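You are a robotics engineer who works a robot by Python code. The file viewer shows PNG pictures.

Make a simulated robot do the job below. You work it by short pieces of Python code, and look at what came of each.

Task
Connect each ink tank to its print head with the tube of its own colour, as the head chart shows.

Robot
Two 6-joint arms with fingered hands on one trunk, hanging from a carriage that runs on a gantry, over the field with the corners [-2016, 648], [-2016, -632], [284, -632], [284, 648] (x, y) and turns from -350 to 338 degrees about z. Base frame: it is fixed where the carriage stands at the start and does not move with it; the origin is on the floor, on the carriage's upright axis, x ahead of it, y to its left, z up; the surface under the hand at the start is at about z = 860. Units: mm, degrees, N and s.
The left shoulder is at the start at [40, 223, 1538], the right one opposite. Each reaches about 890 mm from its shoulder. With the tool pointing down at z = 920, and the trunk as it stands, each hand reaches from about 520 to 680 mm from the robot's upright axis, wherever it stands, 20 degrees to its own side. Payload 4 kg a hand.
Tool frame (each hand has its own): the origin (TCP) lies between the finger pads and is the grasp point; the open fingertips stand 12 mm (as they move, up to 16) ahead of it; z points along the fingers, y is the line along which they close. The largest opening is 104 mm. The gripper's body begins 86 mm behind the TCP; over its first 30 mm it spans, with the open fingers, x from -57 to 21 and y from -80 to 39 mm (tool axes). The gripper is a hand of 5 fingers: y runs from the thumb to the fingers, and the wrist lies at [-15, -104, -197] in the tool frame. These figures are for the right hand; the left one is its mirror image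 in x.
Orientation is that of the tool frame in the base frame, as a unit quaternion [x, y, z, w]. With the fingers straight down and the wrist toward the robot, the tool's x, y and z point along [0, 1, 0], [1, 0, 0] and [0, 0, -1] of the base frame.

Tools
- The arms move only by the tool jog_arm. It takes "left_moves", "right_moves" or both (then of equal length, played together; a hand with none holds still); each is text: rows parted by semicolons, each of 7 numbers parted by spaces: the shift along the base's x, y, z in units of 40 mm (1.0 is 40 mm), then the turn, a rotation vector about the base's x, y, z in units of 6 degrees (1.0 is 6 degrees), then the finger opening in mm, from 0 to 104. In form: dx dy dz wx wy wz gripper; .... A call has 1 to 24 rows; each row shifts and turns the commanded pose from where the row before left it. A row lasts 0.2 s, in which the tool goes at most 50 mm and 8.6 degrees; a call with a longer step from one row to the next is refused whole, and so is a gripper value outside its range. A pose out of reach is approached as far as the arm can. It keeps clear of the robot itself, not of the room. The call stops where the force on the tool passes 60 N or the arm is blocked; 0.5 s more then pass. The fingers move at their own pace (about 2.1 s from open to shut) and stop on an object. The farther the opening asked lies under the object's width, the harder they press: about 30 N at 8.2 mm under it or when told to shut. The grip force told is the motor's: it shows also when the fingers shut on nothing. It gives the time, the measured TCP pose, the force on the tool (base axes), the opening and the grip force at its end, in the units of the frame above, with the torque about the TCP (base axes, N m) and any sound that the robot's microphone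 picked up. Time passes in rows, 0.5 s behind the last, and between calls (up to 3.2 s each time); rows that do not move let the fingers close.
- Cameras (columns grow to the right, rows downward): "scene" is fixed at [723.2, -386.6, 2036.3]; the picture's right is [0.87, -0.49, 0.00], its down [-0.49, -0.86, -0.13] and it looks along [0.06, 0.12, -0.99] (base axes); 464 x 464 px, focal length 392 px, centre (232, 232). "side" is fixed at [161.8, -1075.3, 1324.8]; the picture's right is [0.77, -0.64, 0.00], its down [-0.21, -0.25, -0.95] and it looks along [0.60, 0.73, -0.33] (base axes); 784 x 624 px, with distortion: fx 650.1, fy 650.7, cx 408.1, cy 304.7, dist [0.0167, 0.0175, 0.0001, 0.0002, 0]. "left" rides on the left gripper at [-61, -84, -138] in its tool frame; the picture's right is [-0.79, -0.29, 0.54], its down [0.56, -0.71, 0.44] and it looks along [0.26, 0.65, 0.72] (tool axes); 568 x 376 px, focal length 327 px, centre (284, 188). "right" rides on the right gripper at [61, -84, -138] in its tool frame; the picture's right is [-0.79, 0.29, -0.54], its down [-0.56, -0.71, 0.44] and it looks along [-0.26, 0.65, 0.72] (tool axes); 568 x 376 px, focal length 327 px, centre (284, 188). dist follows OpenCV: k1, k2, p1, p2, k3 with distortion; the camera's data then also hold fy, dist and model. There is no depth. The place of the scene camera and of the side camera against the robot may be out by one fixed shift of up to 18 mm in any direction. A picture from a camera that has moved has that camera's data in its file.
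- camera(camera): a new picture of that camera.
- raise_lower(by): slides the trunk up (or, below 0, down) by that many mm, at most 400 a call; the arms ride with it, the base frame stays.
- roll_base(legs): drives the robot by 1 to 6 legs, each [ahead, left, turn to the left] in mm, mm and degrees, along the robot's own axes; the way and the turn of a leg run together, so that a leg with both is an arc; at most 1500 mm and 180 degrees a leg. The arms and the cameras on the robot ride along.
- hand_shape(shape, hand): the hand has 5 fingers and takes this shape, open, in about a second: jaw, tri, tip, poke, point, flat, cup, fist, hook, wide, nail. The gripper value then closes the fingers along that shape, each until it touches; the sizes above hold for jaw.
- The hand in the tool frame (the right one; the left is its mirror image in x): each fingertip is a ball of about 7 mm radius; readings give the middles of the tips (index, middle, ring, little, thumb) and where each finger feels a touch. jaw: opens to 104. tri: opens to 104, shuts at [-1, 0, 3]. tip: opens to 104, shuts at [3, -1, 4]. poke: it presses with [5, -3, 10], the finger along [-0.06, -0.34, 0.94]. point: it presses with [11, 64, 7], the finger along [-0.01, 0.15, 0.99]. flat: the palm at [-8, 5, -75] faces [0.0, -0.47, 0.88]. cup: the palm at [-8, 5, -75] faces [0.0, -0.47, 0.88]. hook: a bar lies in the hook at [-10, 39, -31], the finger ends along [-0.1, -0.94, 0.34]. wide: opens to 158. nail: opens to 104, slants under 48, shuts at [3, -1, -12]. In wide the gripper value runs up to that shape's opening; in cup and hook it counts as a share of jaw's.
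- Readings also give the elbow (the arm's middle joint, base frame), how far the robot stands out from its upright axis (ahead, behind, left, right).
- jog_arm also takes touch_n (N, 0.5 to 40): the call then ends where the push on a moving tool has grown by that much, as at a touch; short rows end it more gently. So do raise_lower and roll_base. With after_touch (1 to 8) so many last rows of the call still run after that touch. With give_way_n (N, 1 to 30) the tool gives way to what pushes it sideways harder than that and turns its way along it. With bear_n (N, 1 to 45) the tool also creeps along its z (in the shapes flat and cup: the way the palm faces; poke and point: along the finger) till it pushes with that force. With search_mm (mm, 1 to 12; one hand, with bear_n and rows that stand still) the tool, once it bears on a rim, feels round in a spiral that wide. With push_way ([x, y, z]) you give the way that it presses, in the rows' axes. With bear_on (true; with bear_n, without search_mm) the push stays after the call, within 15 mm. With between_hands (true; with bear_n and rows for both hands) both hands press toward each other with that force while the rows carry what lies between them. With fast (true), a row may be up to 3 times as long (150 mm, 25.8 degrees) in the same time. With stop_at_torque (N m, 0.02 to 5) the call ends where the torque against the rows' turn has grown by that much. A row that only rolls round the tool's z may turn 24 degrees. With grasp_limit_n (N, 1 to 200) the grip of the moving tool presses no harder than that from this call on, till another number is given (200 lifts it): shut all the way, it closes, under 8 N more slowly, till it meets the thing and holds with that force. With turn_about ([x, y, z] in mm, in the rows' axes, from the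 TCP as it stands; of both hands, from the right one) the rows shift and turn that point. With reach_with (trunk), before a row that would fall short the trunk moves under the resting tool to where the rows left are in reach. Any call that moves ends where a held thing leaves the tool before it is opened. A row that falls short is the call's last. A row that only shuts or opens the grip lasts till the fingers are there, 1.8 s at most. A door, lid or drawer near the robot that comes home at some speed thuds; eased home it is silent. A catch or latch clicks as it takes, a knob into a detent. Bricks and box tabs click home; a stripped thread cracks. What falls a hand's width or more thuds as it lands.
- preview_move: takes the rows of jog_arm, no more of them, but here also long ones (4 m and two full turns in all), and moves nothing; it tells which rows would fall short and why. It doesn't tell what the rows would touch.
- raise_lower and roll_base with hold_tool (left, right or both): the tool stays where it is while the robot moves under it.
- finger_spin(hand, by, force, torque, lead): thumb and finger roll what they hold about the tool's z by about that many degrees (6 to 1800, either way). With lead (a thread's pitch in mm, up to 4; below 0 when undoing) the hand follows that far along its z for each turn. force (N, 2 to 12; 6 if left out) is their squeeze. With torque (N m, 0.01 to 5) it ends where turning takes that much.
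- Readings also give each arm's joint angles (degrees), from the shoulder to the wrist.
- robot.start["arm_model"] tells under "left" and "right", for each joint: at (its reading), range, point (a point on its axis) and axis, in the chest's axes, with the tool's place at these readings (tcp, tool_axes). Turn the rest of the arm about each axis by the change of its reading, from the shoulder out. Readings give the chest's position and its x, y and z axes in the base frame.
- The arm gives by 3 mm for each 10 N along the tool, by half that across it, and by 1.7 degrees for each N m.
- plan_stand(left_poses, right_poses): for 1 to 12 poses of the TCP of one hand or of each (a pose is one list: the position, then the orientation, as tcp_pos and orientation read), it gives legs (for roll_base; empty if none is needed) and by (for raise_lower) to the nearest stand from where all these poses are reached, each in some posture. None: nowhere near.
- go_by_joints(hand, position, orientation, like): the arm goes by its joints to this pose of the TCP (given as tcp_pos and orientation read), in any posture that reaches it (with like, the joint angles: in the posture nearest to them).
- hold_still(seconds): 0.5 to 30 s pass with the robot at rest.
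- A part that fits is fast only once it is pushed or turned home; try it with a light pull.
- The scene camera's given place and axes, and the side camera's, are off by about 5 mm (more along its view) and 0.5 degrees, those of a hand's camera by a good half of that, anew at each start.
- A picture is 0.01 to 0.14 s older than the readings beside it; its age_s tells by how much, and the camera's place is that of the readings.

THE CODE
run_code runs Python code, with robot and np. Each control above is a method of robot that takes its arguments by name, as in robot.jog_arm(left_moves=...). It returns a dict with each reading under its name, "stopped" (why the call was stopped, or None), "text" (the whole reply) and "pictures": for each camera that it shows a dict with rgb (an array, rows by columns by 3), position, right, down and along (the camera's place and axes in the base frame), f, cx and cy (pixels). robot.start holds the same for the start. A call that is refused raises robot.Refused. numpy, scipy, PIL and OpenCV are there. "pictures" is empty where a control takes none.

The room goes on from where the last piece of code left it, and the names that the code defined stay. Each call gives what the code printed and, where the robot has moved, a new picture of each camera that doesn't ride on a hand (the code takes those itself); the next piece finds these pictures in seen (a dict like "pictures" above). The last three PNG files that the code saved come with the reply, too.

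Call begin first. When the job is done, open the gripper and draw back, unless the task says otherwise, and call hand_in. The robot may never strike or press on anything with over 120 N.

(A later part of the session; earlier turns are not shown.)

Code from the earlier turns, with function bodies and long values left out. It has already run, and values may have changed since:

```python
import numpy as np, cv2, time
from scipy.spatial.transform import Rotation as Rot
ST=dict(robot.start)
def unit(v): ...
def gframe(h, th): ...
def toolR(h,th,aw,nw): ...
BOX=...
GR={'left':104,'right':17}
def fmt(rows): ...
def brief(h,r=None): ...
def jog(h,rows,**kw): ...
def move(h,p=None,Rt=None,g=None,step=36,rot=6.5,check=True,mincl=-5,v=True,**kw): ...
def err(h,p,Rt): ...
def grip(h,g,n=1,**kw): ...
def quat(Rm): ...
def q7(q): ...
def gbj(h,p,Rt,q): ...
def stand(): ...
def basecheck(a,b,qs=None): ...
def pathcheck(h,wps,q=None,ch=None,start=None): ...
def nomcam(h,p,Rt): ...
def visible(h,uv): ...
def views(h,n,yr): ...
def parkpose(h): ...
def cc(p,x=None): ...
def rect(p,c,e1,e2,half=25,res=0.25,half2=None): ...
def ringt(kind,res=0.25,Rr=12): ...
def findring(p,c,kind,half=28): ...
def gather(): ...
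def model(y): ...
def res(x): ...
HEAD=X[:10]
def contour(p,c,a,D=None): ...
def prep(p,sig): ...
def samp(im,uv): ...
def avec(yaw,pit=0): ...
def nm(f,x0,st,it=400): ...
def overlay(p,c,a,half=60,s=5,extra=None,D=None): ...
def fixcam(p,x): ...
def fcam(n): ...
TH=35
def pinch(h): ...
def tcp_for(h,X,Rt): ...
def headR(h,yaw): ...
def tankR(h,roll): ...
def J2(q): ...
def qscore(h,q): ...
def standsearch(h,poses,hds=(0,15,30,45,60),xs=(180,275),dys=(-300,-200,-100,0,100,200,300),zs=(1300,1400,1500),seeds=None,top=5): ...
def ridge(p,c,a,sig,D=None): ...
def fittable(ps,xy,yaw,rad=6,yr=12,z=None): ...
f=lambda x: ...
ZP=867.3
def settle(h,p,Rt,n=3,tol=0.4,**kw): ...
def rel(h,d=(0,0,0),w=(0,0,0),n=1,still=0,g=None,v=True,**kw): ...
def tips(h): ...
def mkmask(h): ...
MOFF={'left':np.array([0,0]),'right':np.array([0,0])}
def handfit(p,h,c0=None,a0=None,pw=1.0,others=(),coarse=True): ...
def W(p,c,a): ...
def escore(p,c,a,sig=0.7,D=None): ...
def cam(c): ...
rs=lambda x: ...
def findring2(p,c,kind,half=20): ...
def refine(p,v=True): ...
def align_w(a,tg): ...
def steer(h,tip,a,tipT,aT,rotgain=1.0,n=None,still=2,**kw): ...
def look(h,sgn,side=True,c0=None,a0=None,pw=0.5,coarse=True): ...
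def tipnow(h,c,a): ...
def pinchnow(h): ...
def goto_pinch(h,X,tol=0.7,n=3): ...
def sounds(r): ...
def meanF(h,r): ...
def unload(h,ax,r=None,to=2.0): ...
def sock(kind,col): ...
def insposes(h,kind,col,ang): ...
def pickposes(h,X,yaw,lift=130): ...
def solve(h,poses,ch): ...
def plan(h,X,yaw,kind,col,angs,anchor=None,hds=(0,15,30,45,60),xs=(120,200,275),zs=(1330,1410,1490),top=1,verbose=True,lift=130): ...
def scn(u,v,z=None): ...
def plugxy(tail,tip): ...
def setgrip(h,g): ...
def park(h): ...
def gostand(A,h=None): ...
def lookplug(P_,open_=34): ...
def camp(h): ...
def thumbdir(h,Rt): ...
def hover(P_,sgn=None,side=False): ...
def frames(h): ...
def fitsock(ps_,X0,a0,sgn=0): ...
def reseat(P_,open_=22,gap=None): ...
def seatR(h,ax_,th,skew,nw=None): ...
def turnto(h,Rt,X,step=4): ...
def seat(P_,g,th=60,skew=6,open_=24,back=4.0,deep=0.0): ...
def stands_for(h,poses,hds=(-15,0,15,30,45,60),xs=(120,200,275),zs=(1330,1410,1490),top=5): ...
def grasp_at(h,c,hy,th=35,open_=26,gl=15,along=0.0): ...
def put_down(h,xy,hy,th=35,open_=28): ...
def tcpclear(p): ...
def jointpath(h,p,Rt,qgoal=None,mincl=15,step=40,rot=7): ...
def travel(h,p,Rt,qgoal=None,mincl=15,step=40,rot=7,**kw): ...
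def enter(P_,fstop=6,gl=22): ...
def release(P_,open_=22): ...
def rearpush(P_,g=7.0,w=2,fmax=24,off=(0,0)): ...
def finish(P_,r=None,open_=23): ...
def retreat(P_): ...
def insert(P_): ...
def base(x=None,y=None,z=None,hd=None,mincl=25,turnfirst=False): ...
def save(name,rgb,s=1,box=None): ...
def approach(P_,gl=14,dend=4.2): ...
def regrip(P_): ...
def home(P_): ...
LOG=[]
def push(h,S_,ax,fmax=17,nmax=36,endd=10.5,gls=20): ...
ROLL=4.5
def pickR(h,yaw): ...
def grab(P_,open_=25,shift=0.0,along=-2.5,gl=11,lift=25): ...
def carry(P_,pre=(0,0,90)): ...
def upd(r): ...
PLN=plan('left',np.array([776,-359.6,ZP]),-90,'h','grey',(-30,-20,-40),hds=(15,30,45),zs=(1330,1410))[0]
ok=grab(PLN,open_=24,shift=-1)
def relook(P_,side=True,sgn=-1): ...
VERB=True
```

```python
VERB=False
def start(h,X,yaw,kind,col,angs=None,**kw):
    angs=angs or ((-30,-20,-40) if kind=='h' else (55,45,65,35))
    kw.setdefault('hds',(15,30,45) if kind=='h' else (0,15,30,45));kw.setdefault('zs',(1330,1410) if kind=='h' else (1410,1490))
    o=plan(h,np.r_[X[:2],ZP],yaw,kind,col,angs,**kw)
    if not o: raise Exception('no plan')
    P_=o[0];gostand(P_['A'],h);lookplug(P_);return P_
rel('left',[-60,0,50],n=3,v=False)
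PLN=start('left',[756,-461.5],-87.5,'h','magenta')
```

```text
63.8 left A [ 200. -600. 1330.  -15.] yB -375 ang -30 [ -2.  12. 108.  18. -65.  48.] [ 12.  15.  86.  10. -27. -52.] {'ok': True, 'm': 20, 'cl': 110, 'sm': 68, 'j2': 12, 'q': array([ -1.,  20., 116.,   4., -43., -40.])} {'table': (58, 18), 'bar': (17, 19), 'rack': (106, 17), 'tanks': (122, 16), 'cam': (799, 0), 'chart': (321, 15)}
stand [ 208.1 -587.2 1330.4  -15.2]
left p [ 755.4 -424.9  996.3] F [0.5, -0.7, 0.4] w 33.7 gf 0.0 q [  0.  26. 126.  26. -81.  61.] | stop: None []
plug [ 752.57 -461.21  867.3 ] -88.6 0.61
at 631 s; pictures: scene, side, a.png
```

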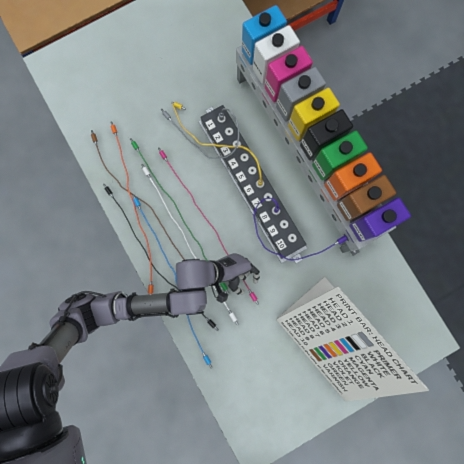

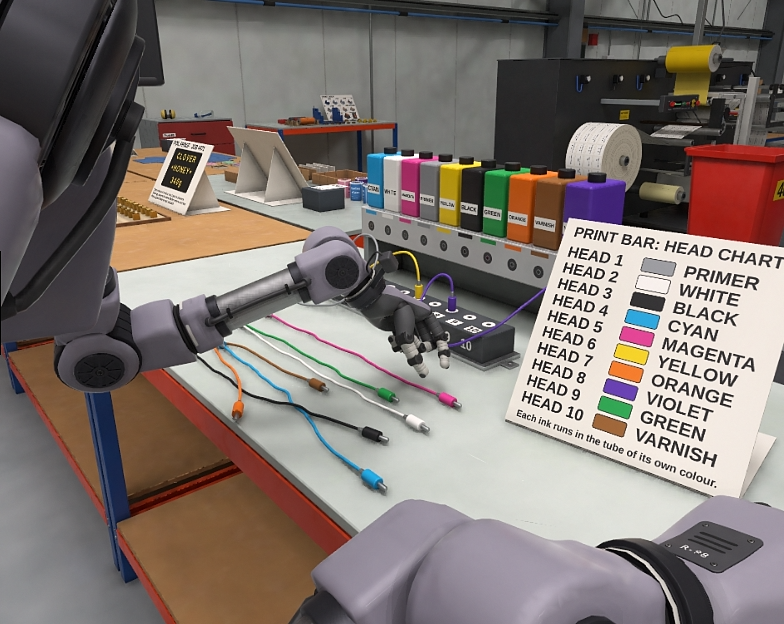

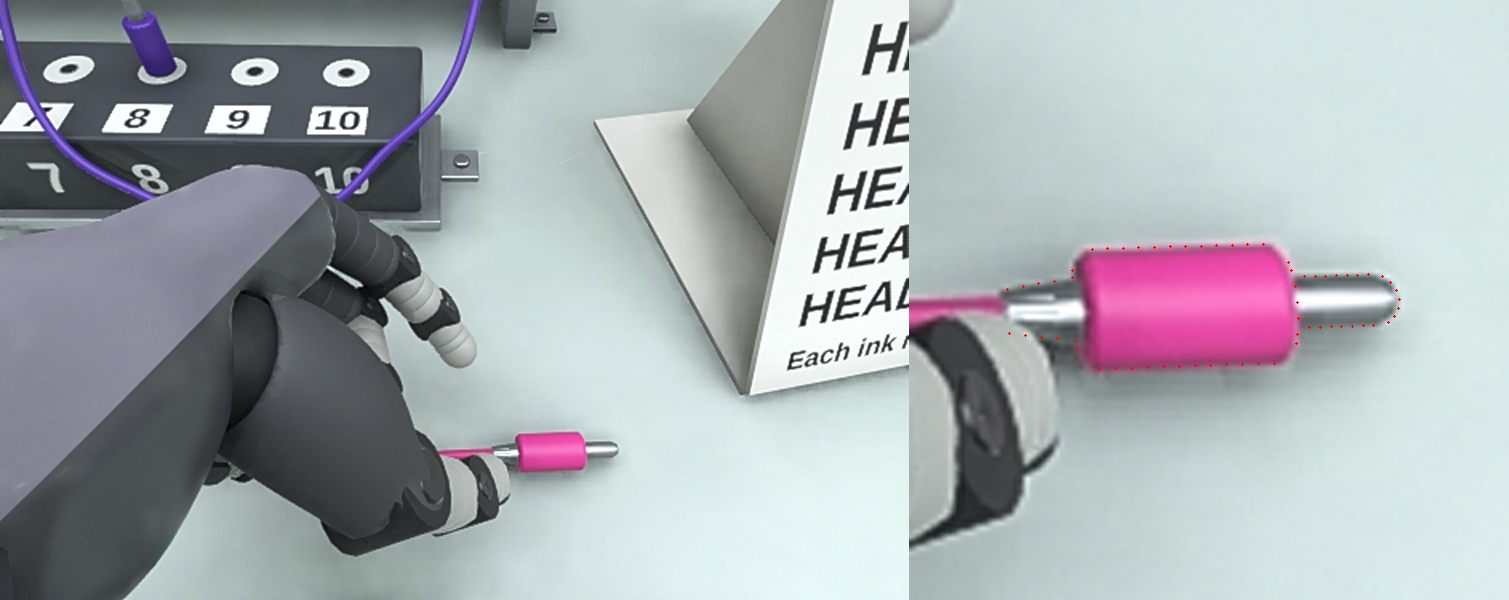

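```python
ok=grab(PLN);print(ok)
if ok: carry(PLN,pre=(0,40,130));hover(PLN)
```

```text
touch at [0.35 0.16 1.98] [ 0.33 -0.5   1.69] [[-3.7, 19.8, 12.7], None, None, None, None]
left p [ 753.6 -454.1  872.5] F [0.19, 0.11, 1.42] w 7.2 gf 10.6 q [ -3.  12. 110.  18. -66.  47.] | stop: None ['left_touch: [[-4.0, 6.7, 4.5], -, -, -, [0.4, -7.5, 4.1]]']
left p [ 754.2 -453.6  894.5] F [0.33, -0.14, -0.18] w 6.5 gf 11.2 q [ -2.  12. 113.  18. -70.  48.] | stop: None ['left_touch: [[-3.8, 5.8, 5.6], -, -, -, [-1.6, -7.8, 3.6]]']
[-6.0, 8.3, 3.2] [0.4, -11.6, 3.3] []
handfit c(a,b,n)=[ 2.22 -1.14  3.91] ang(b,n)=[2.69 0.06] tip=[29.89  0.16  3.94] s=0.323
True
left p [ 842.1 -350.2 1022.4] F [-0.3, 0.2, -0.7] w 6.7 gf 10.9 q [ -2.  21. 117.   4. -43. -38.] | stop: None ['left_touch: [[-4.5, 5.8, 4.4], -, -, -, [0.3, -7.0, 4.1]]']
stand [ 199.3 -375.6 1329.9  -15.4]
left p [ 841.8 -141.2 1021.9] F [0.8, 0.7, -0.2] w 6.7 gf 11.0 q [ -1.  20. 116.   4. -43. -40.] | stop: None ['left_touch: [[-4.2, 3.8, 4.6], -, -, -, [-0.2, -6.7, 3.9]]']
left p [ 932.7 -139.2  979.8] F [-0.35, -0.24, -0.04] w 6.7 gf 10.9 q [ 13.  17.  93.  10. -34. -50.] | stop: None ['left_touch: [[-3.8, 4.8, 5.0], -, -, -, [0.8, -7.0, 4.1]]']
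rings ['h4', 'h5', 'h7', 't7', 't8'] corr [-0.64  1.5  -0.88  0.17  0.12 -0.06] res 0.12
handfit c(a,b,n)=[ 0.69 -0.13  3.22] ang(b,n)=[8.95 0.7 ] tip=[28.05  4.2   3.56] s=0.240
tip-socket [ 1.9   6.71 31.9 ] axis [-0.07  0.14 -0.99]
at 653 s; pictures: scene, side, c.png, a.png
```

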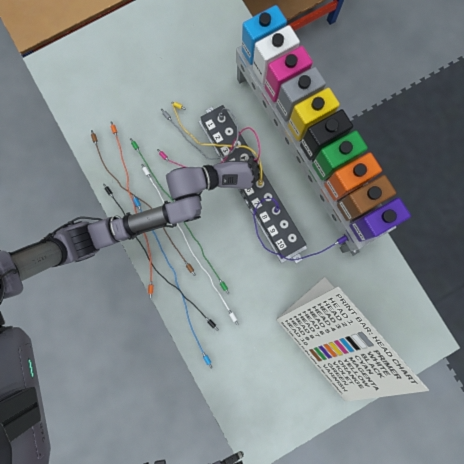

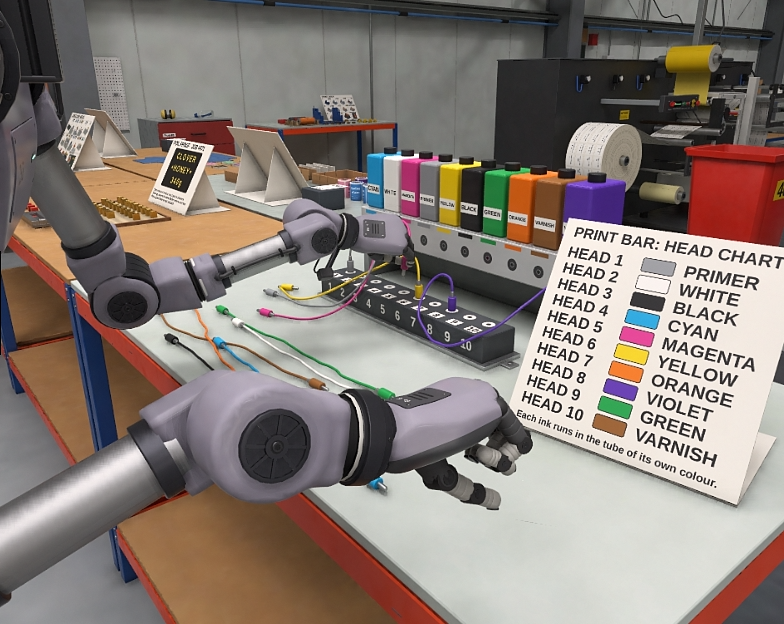

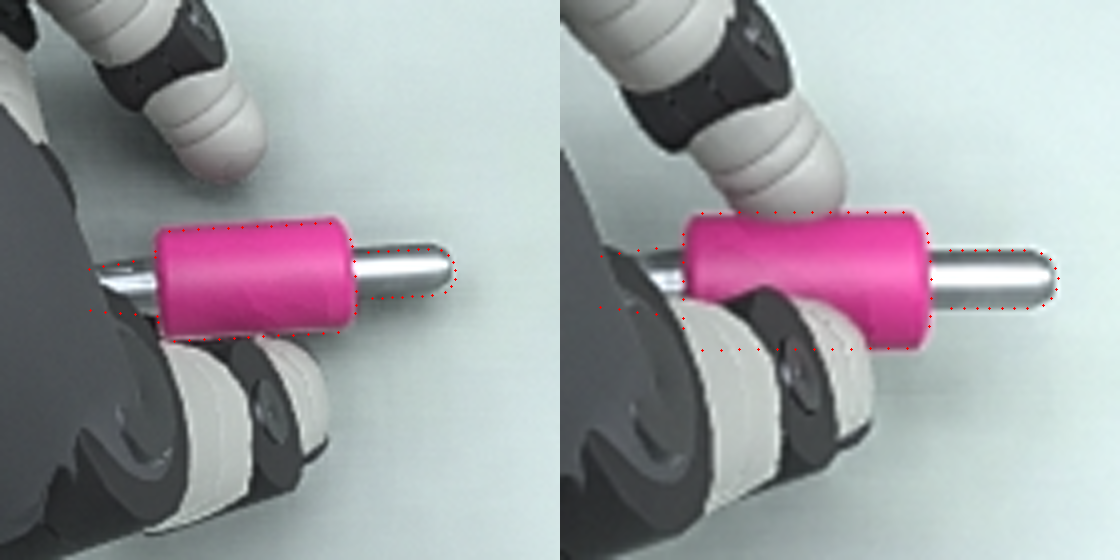

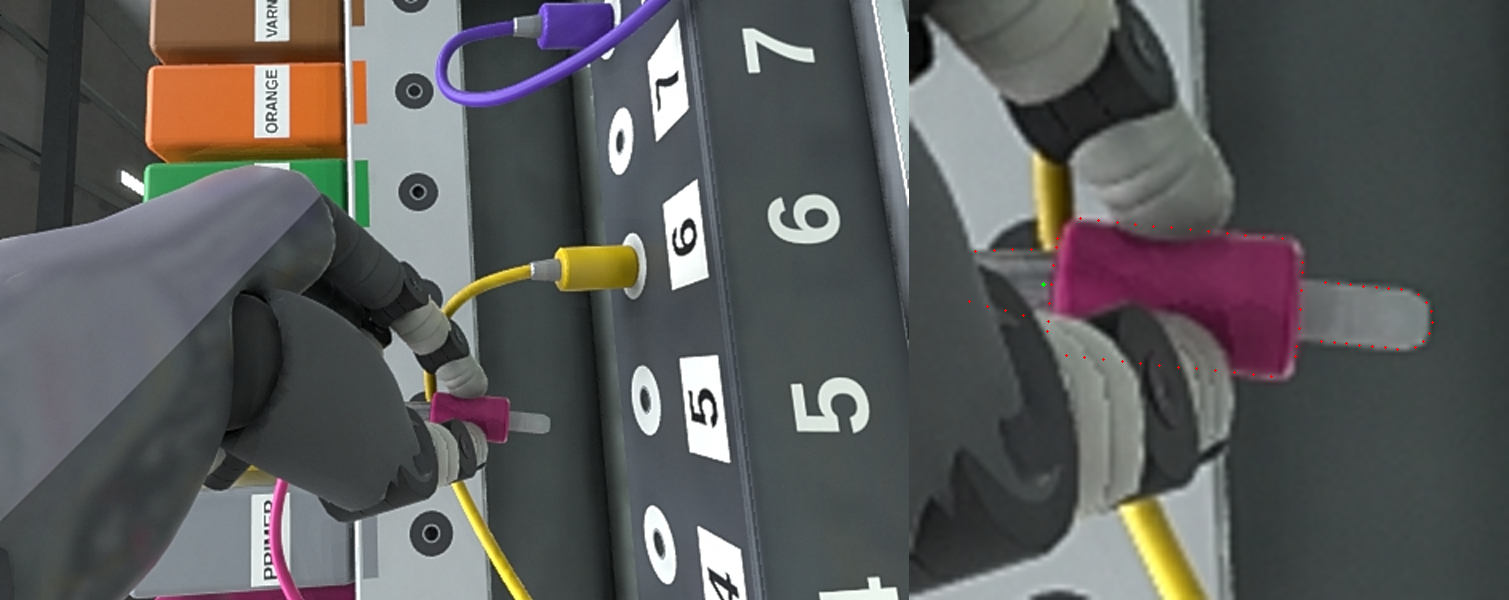

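```python
def straighten(P_,dist=22,side=False,sgn=None):
    h=P_['h'];S_,ax_=sock(P_['kind'],P_['col']);L_=P_['L']
    steer(h,L_['tip'],L_['aw'],S_-ax_*dist,ax_,rotgain=0.8,v=False)
    relook(P_,side,(-1 if P_['kind']=='h' else 0) if sgn is None else sgn);L_=P_['L'];print('tip-socket',L_['tip']-S_,L_['aw'])
straighten(PLN,26,side=True)
if approach(PLN): home(PLN)
else: save('b.png',np.hstack(PLN['ims']))
```

```text
rings ['h5', 'h7', 't7'] corr [ 0.36  1.1  -1.27  0.02  0.05  0.03] res 0.08000000000000002
handfit c(a,b,n)=[ 0.99 -1.33  5.67] ang(b,n)=[10.23 -0.78] tip=[28.24  3.62  5.29] s=0.464
tip-socket [ 0.94  0.43 26.42] [-0.05  0.03 -1.  ]
before [-0.23  0.11  4.42] [-0.02  0.01 -1.  ]
[-2.5 -0.1 l0.3] [-0.9 0.3 l0.0] [0.2 -0.3 l0.3] [2.7 -0.1 l0.2] [4.2 1.1 l0.4] entered [ 0.52 -0.65 -4.23] [ 0.17 -0.4   1.09]
18 steps [15.6 12.1N e(1.5,-5.8) F(0.4,-2.7) u(0.05,-0.01) w5.0 g28 s1.7] [15.5 14.0N e(0.9,-5.2) F(0.2,-4.3) u(0.03,-0.04) w4.9 g29 s1.7] [12.8 8.9N e(0.7,-5.0) F(-1.4,-2.1) u(0.03,-0.02) w4.6 g30 s1.7 ['heard: snap']]
pressed [-3.56 -0.87 13.61] []
unloaded [ 0.77 -0.03  4.15]
gap,tilt,off [-0.65 -0.04 -0.36  0.1   0.55] s 0.4
left p [ 812.7 -171.4  987.2] F [-0.1, -0.7, 0.4] w 22.4 gf 0.0 q [ -8.  13. 114.  -2. -28. -36.] | stop: None []
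DONE h magenta
at 692 s; pictures: scene, side, a.png, b.png
```

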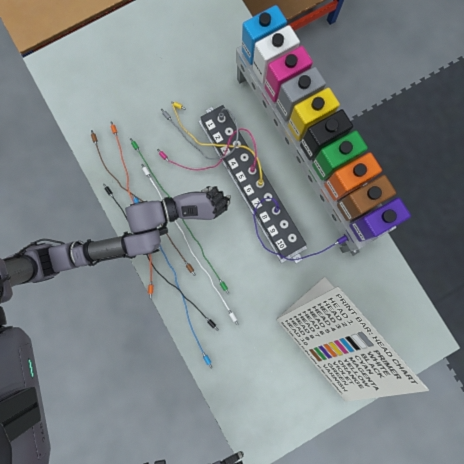

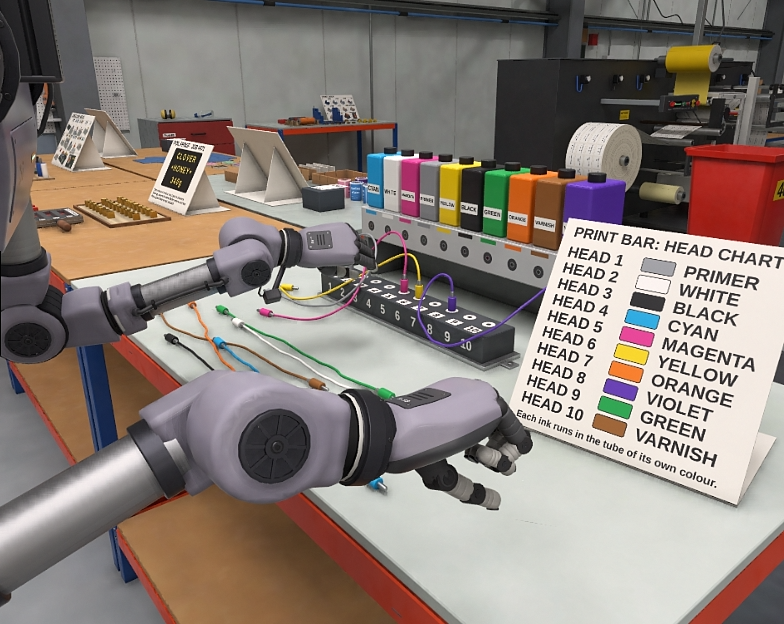

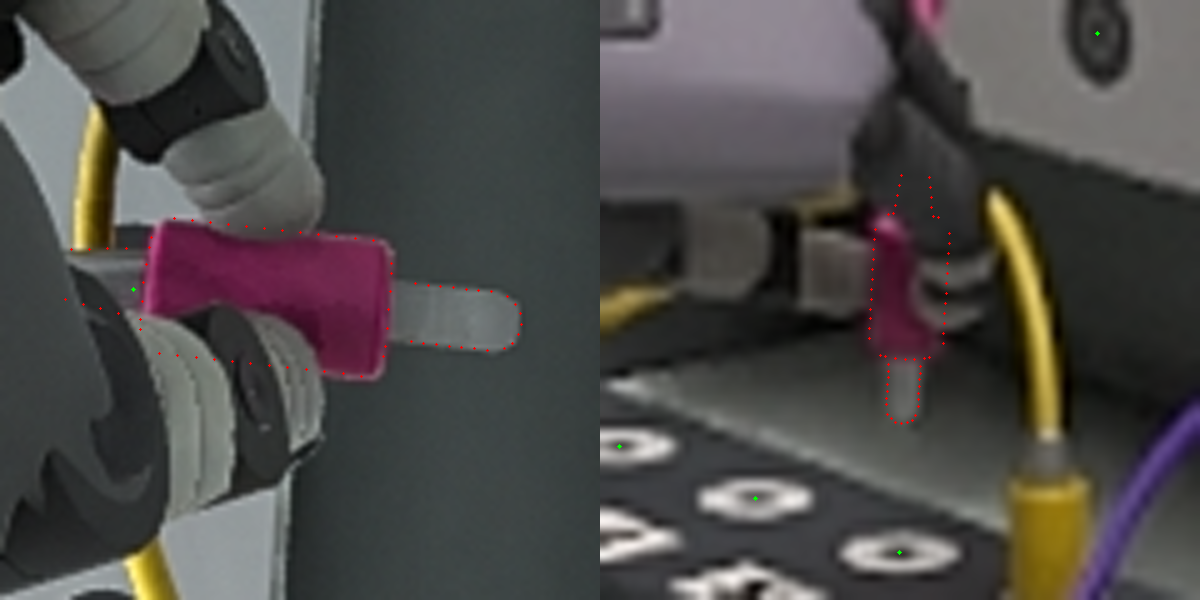

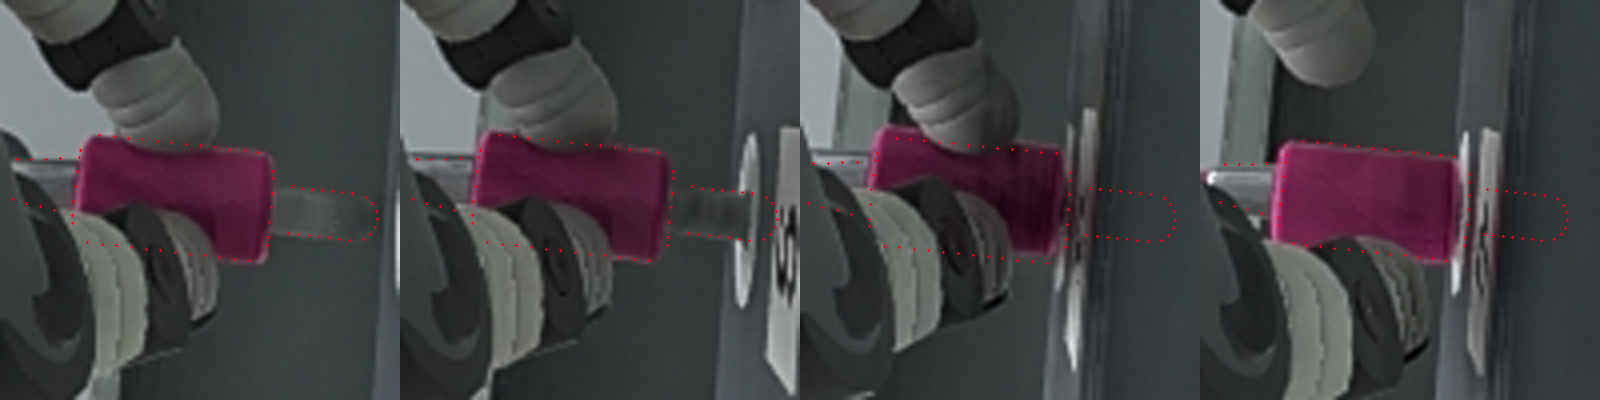

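```python
h='left';rel(h,[-40,0,70],n=3,v=False)
save('a.png',fcam('scene')['rgb'],6,(80,80,310,280))
p=cam(h);save('b.png',p['rgb'],2.5)
```

```text
at 693 s; pictures: scene, side, a.png, b.png
```

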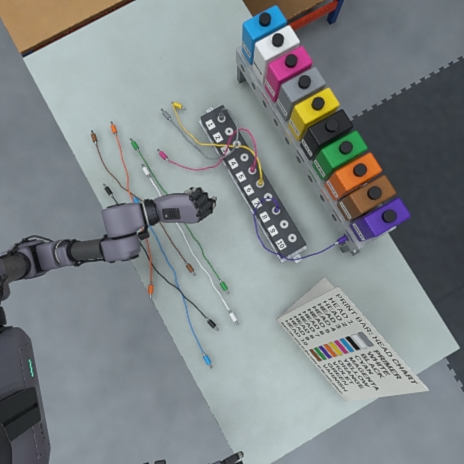

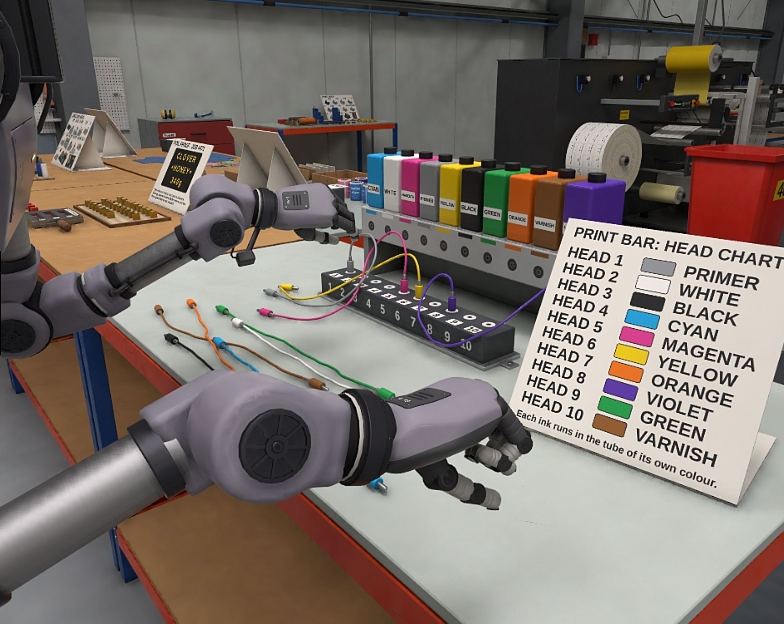

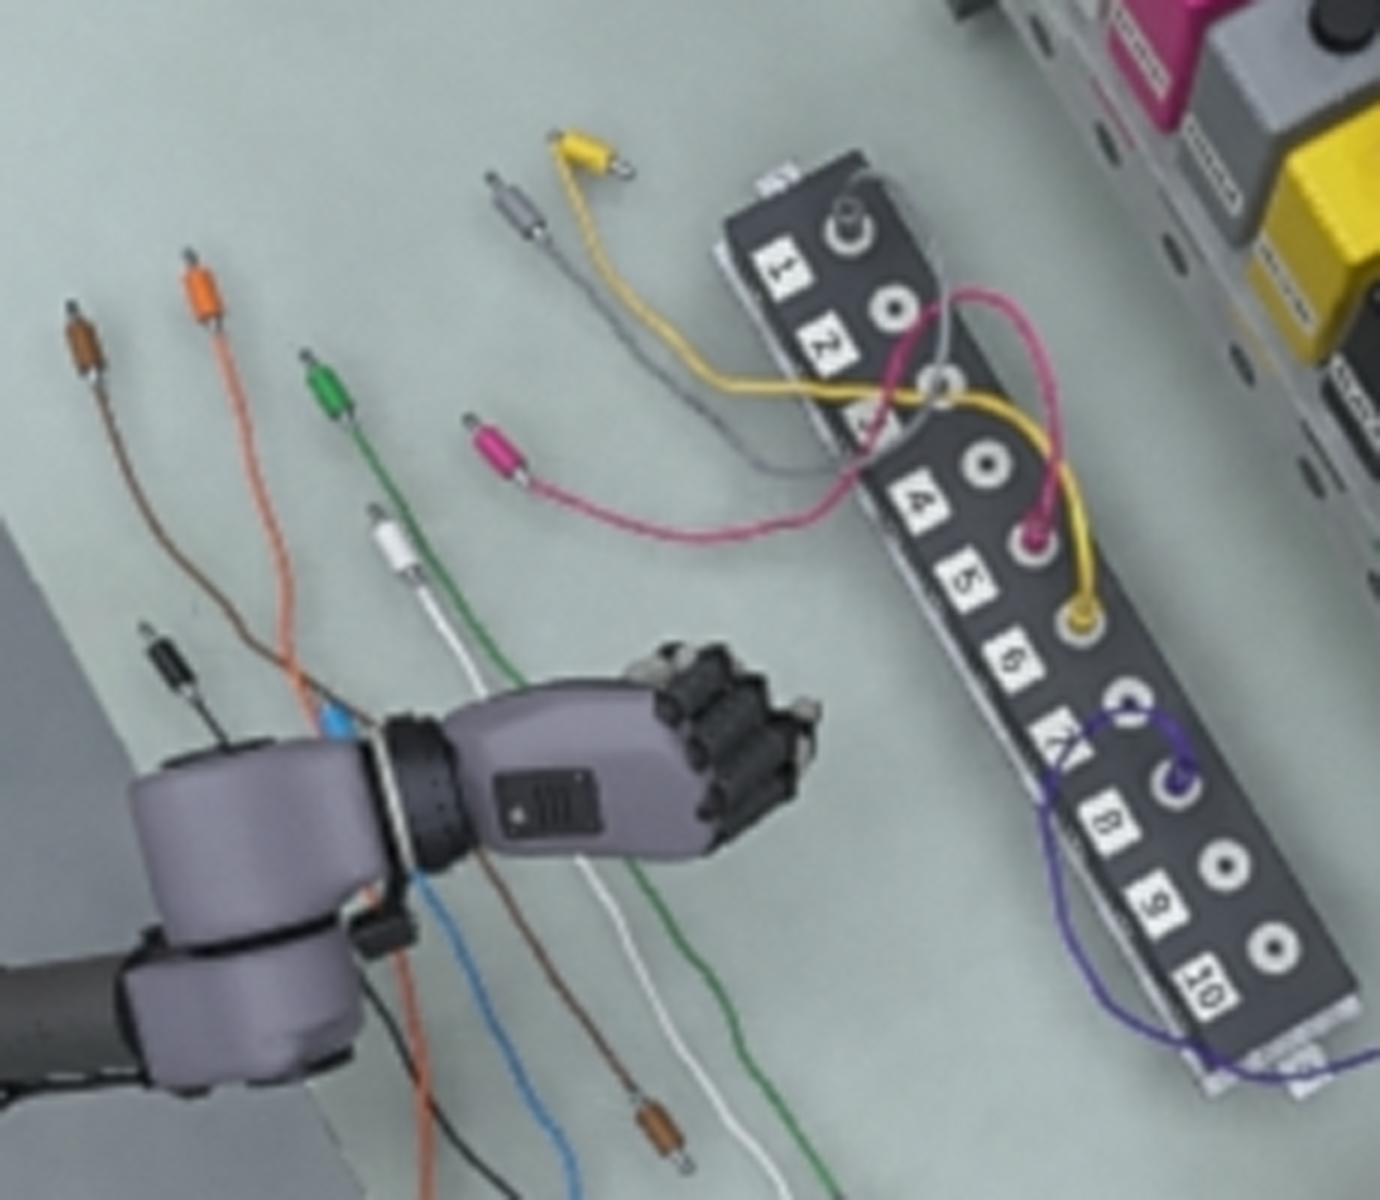

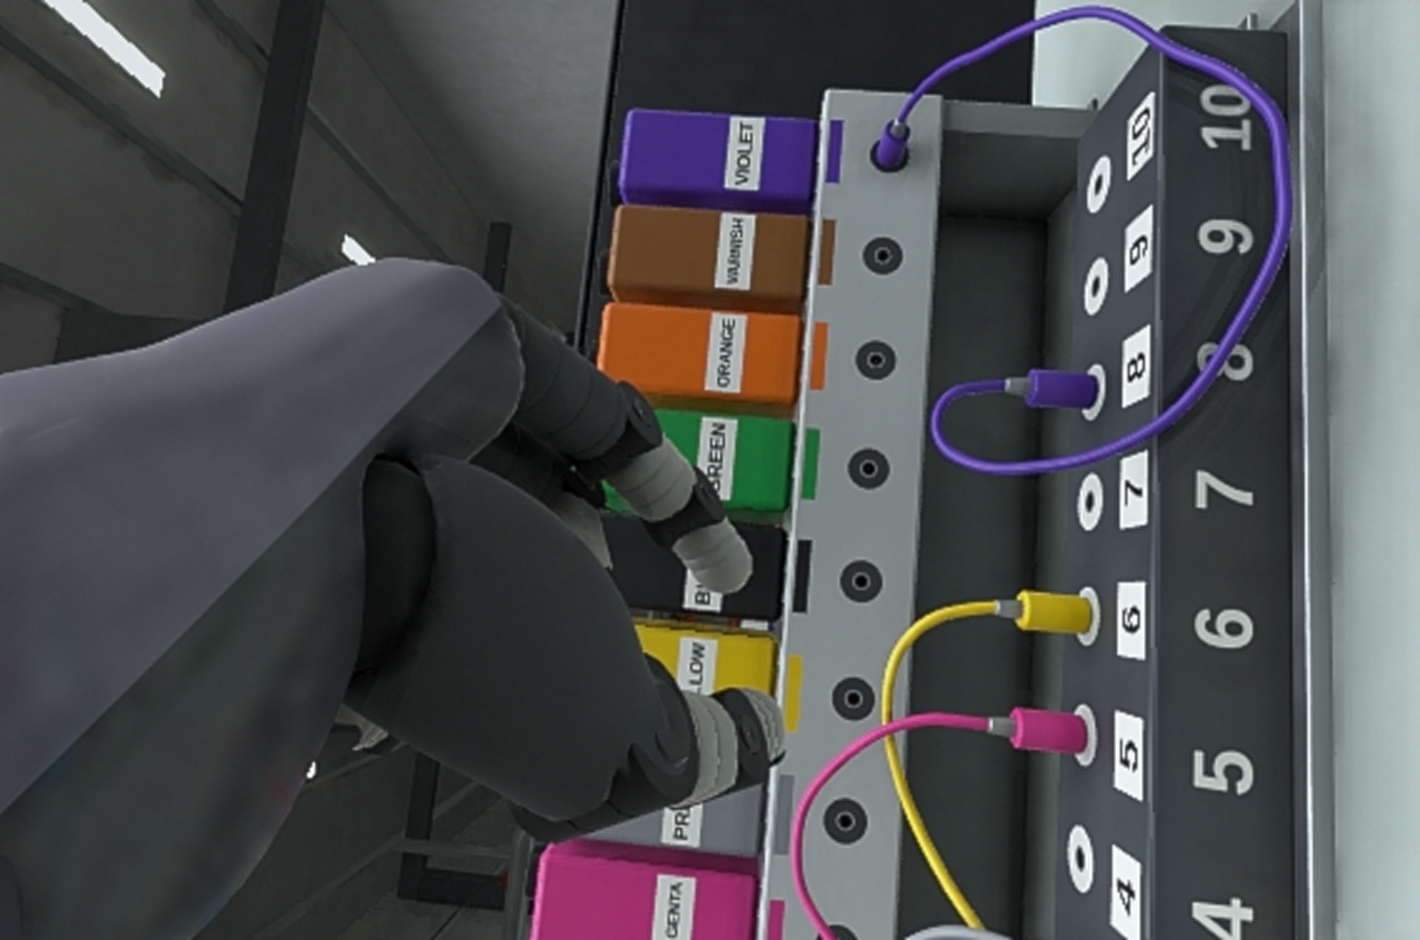

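```python
MOFF['right']=np.array([3,-4])
X,yaw=plugxy((80+330/6,80+390/6),(80+304/6,80+350/6));print(X,yaw)
PLN=start('right',X,yaw,'h','green')
```

```text
[667.61 119.84 867.3 ] 93.64149199367158
59.3 right A [ 120.  225. 1330.   15.] yB -75 ang -30 [ -0.   8. 108.  18. -68.  40.] [ 27.  15.  66.  22. -22. -66.] {'ok': True, 'm': 21, 'cl': 124, 'sm': 71, 'j2': 11, 'q': array([ 12.,  20., 101.,  11., -41., -47.])} {'table': (58, 18), 'bar': (17, 19), 'rack': (106, 17), 'tanks': (122, 16), 'cam': (675, 1), 'chart': (144, 10)}
left p [ 672.3 -188.2 1000.7] F [-0.2, -0.5, 0.6] w 22.4 gf 0.0 q [-30.  19. 138.  -0. -34.   2.] | stop: None []
stand [ 112.   212.2 1329.7   14.9]
right p [669.8  80.6 995. ] F [-0.1, -0.5, 0.6] w 31.8 gf 0.1 q [  6.  19. 122.  26. -85.  51.] | stop: None []
plug [665.71 119.48 867.3 ] 93.1 0.66
at 705 s; pictures: scene, side, a.png
```

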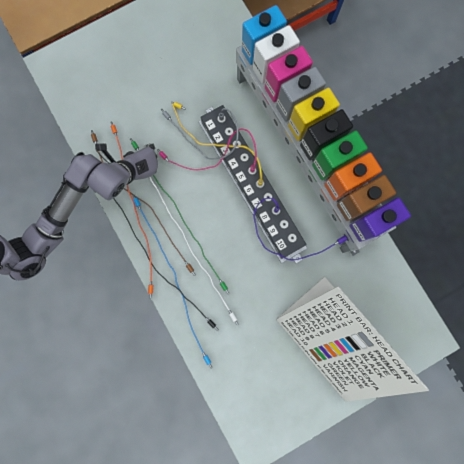

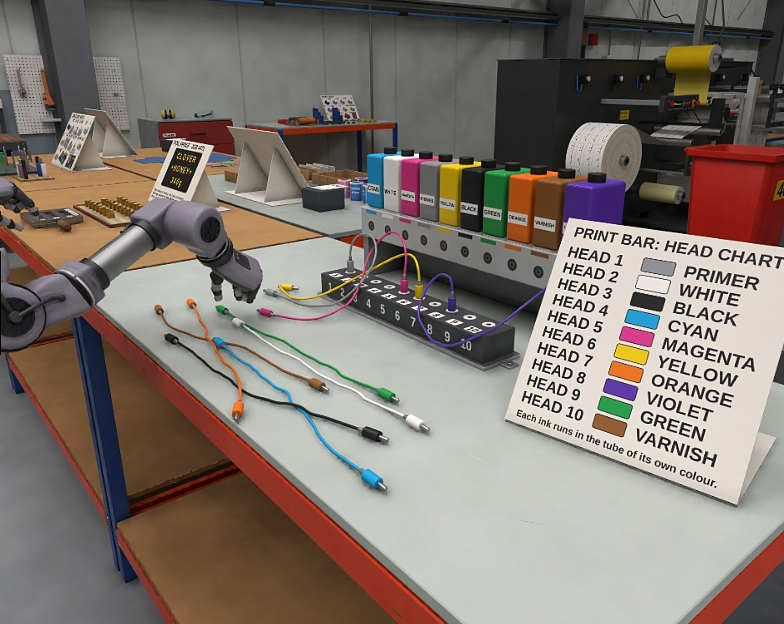

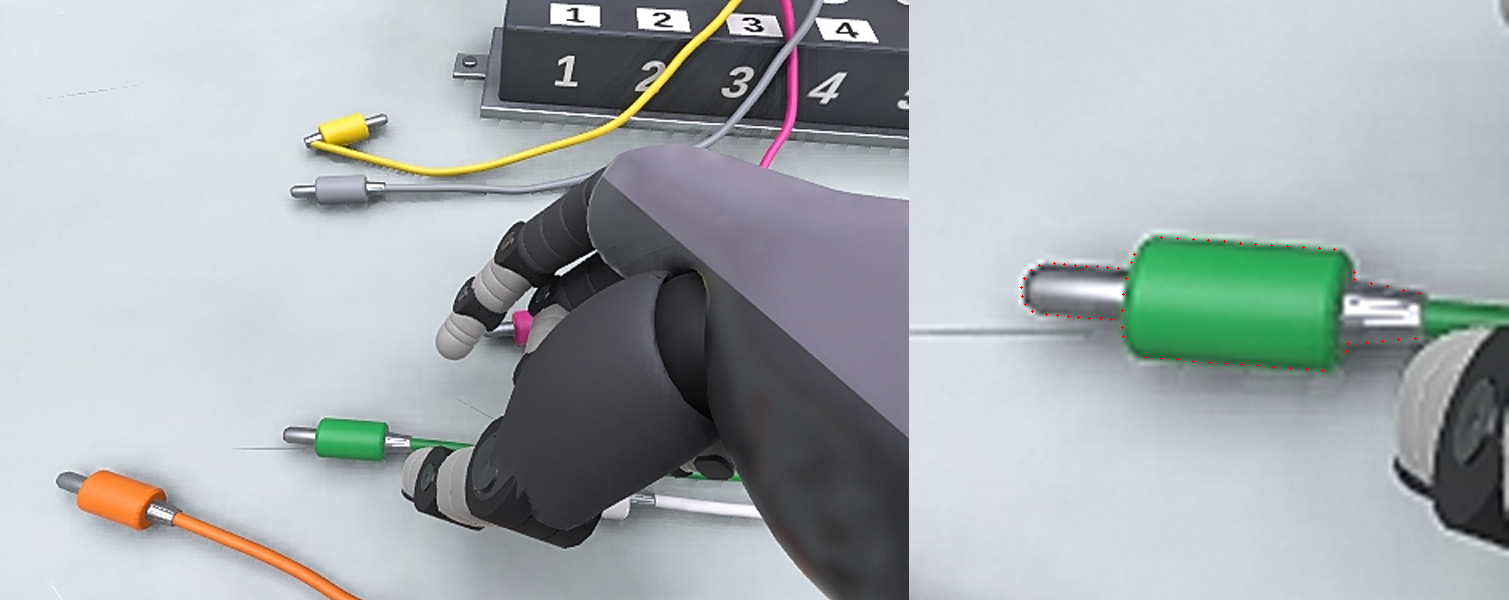

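```python
BOX['bench2']=([480,590,700],[1250,2000,960])
ok=grab(PLN);print(ok)
if ok: carry(PLN,pre=(30,-30,140));hover(PLN)
```

```text
touch at [ 1.01 -0.55  2.31] [-0.06  0.12  2.09] [[3.3, 18.8, 12.0], None, None, None, None]
right p [665.2 110.9 871.5] F [0.03, 0.1, 0.52] w 10.2 gf 4.3 q [  1.   6. 107.  17. -68.  40.] | stop: None ['right_touch: [[5.1, 6.0, 4.0], -, -, -, [0.1, -7.4, 3.6]]']
right p [665.  111.9 896.2] F [-0.01, -0.28, -0.14] w 10.2 gf 5.7 q [  2.   7. 111.  17. -72.  42.] | stop: None ['right_touch: [[4.7, 5.8, 2.9], -, -, -, [0.0, -7.2, 5.3]]']
[5.7, 11.2, 4.1] [-0.8, -12.8, 3.2] []
handfit c(a,b,n)=[3.05 1.1  4.08] ang(b,n)=[-2.96 -0.14] tip=[30.71 -0.33  4.01] s=0.387
True
right p [ 841.4  -37.9 1022.8] F [-0.3, 0.3, 0.7] w 9.4 gf 5.1 q [ 13.  21.  99.  12. -40. -48.] | stop: None ['right_touch: [[5.3, 6.1, 4.6], -, -, -, [1.5, -6.6, 5.7]]']
stand [ 119.5  -72.1 1329.    14.9]
right p [ 841.3 -320.4 1022.1] F [0.2, -0.9, -0.5] w 9.5 gf 5.1 q [ 12.  20. 101.  12. -41. -47.] | stop: None ['right_touch: [[5.6, 5.7, 5.0], -, -, -, [1.3, -6.7, 4.9]]']
right p [ 930.1 -322.7  977.3] F [0.01, 0.3, -0.04] w 10.2 gf 5.1 q [ 27.  17.  73.  19. -29. -62.] | stop: None ['right_touch: [[4.9, 6.5, 4.9], -, -, -, [1.2, -7.4, 5.0]]']
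rings ['h9', 'h10', 't5'] corr [-0.42 -0.7  -1.31 -0.05  0.03 -0.  ] res 0.020000000000000004
handfit c(a,b,n)=[4.48 1.   3.15] ang(b,n)=[ 4.13 -3.05] tip=[32.06  2.99  1.68] s=0.227
tip-socket [ 3.19  1.23 25.69] axis [-0.01  0.08 -1.  ]
at 730 s; pictures: scene, side, c.png, a.png
```

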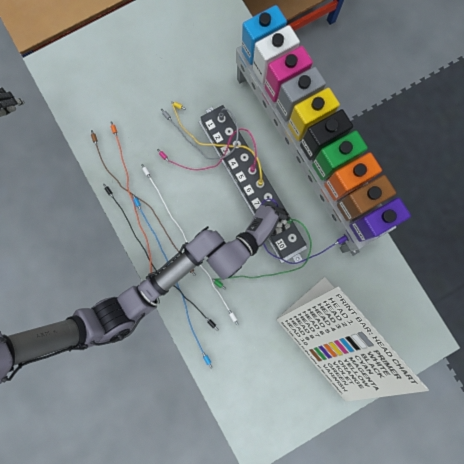

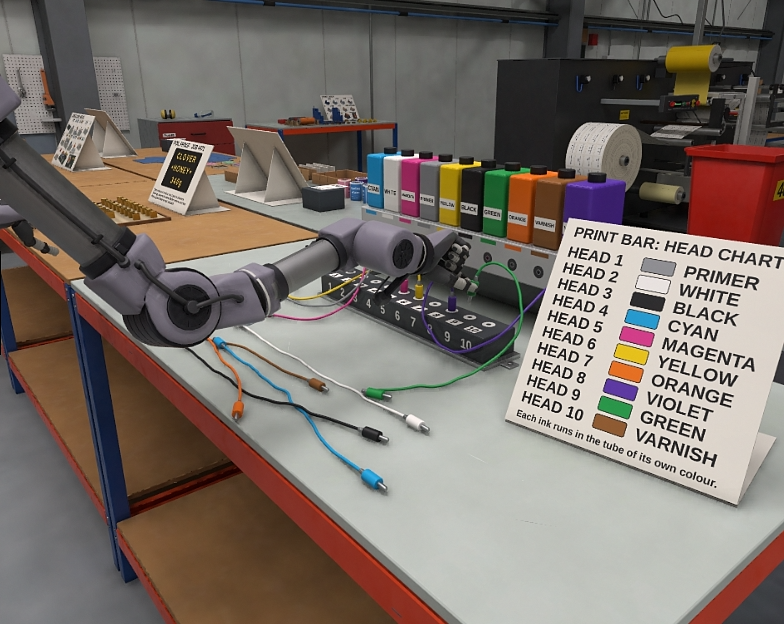

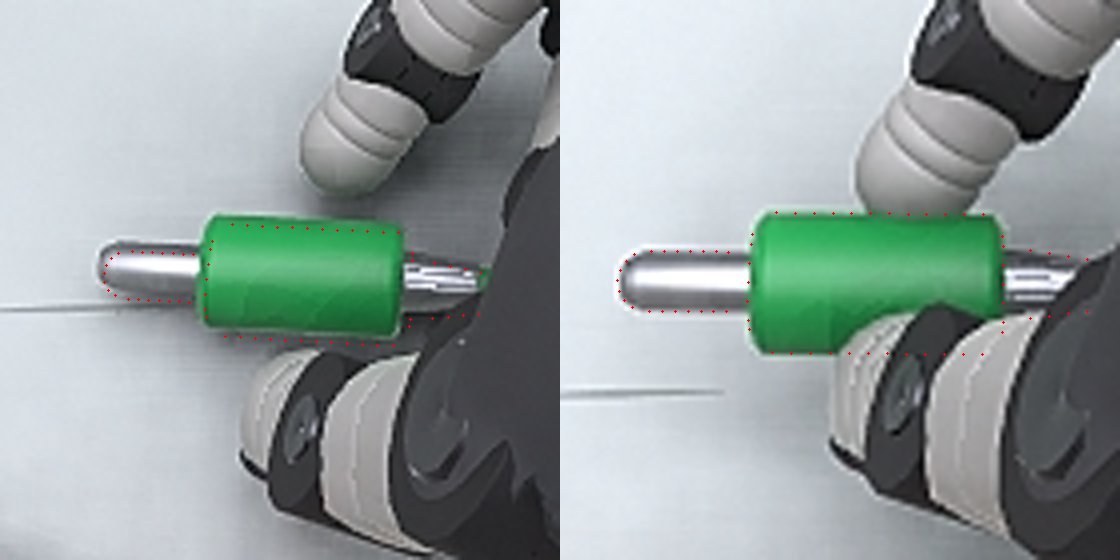

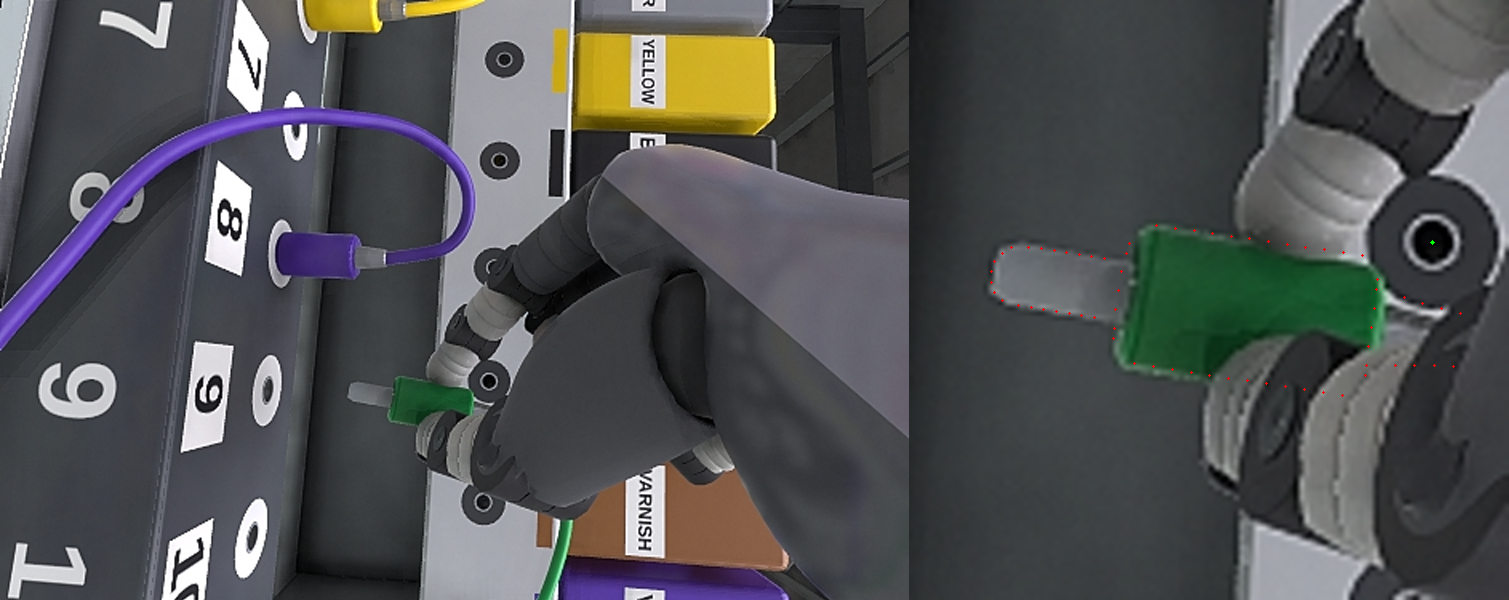

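```python
relook(PLN,True);print(PLN['L']['tip']-HEAD[8],PLN['L']['aw'])
straighten(PLN,24,side=True)
if approach(PLN): home(PLN)
else: save('b.png',np.hstack(PLN['ims']))
```

```text
rings ['h9', 'h10', 't5'] corr [-0.41 -0.7  -1.31 -0.06  0.03 -0.  ] res 0.04000000000000001
handfit c(a,b,n)=[4.56 1.74 4.78] ang(b,n)=[ -2.13 -15.77] tip=[31.17  0.71 -2.85] s=0.469
[-1.87  1.52 26.56] [-0.25  0.1  -0.96]
no rings
handfit c(a,b,n)=[4.48 0.92 5.05] ang(b,n)=[ -1.76 -11.26] tip=[31.63  0.07 -0.4 ] s=0.563
tip-socket [ 1.99 -0.46 25.68] [ 0.02 -0.01 -1.  ]
before [0.   0.16 4.62] [ 0.01 -0.01 -1.  ]
[-2.3 -0.1 l0.1] [-0.9 -0.1 l0.2] [0.8 1.1 l0.4] [2.2 2.9 l0.5] [3.2 5.2 l1.3] MISSED [ 0.91  1.31 -3.23] [0.47 1.2  5.17]
at 739 s; pictures: scene, side, a.png, b.png
```

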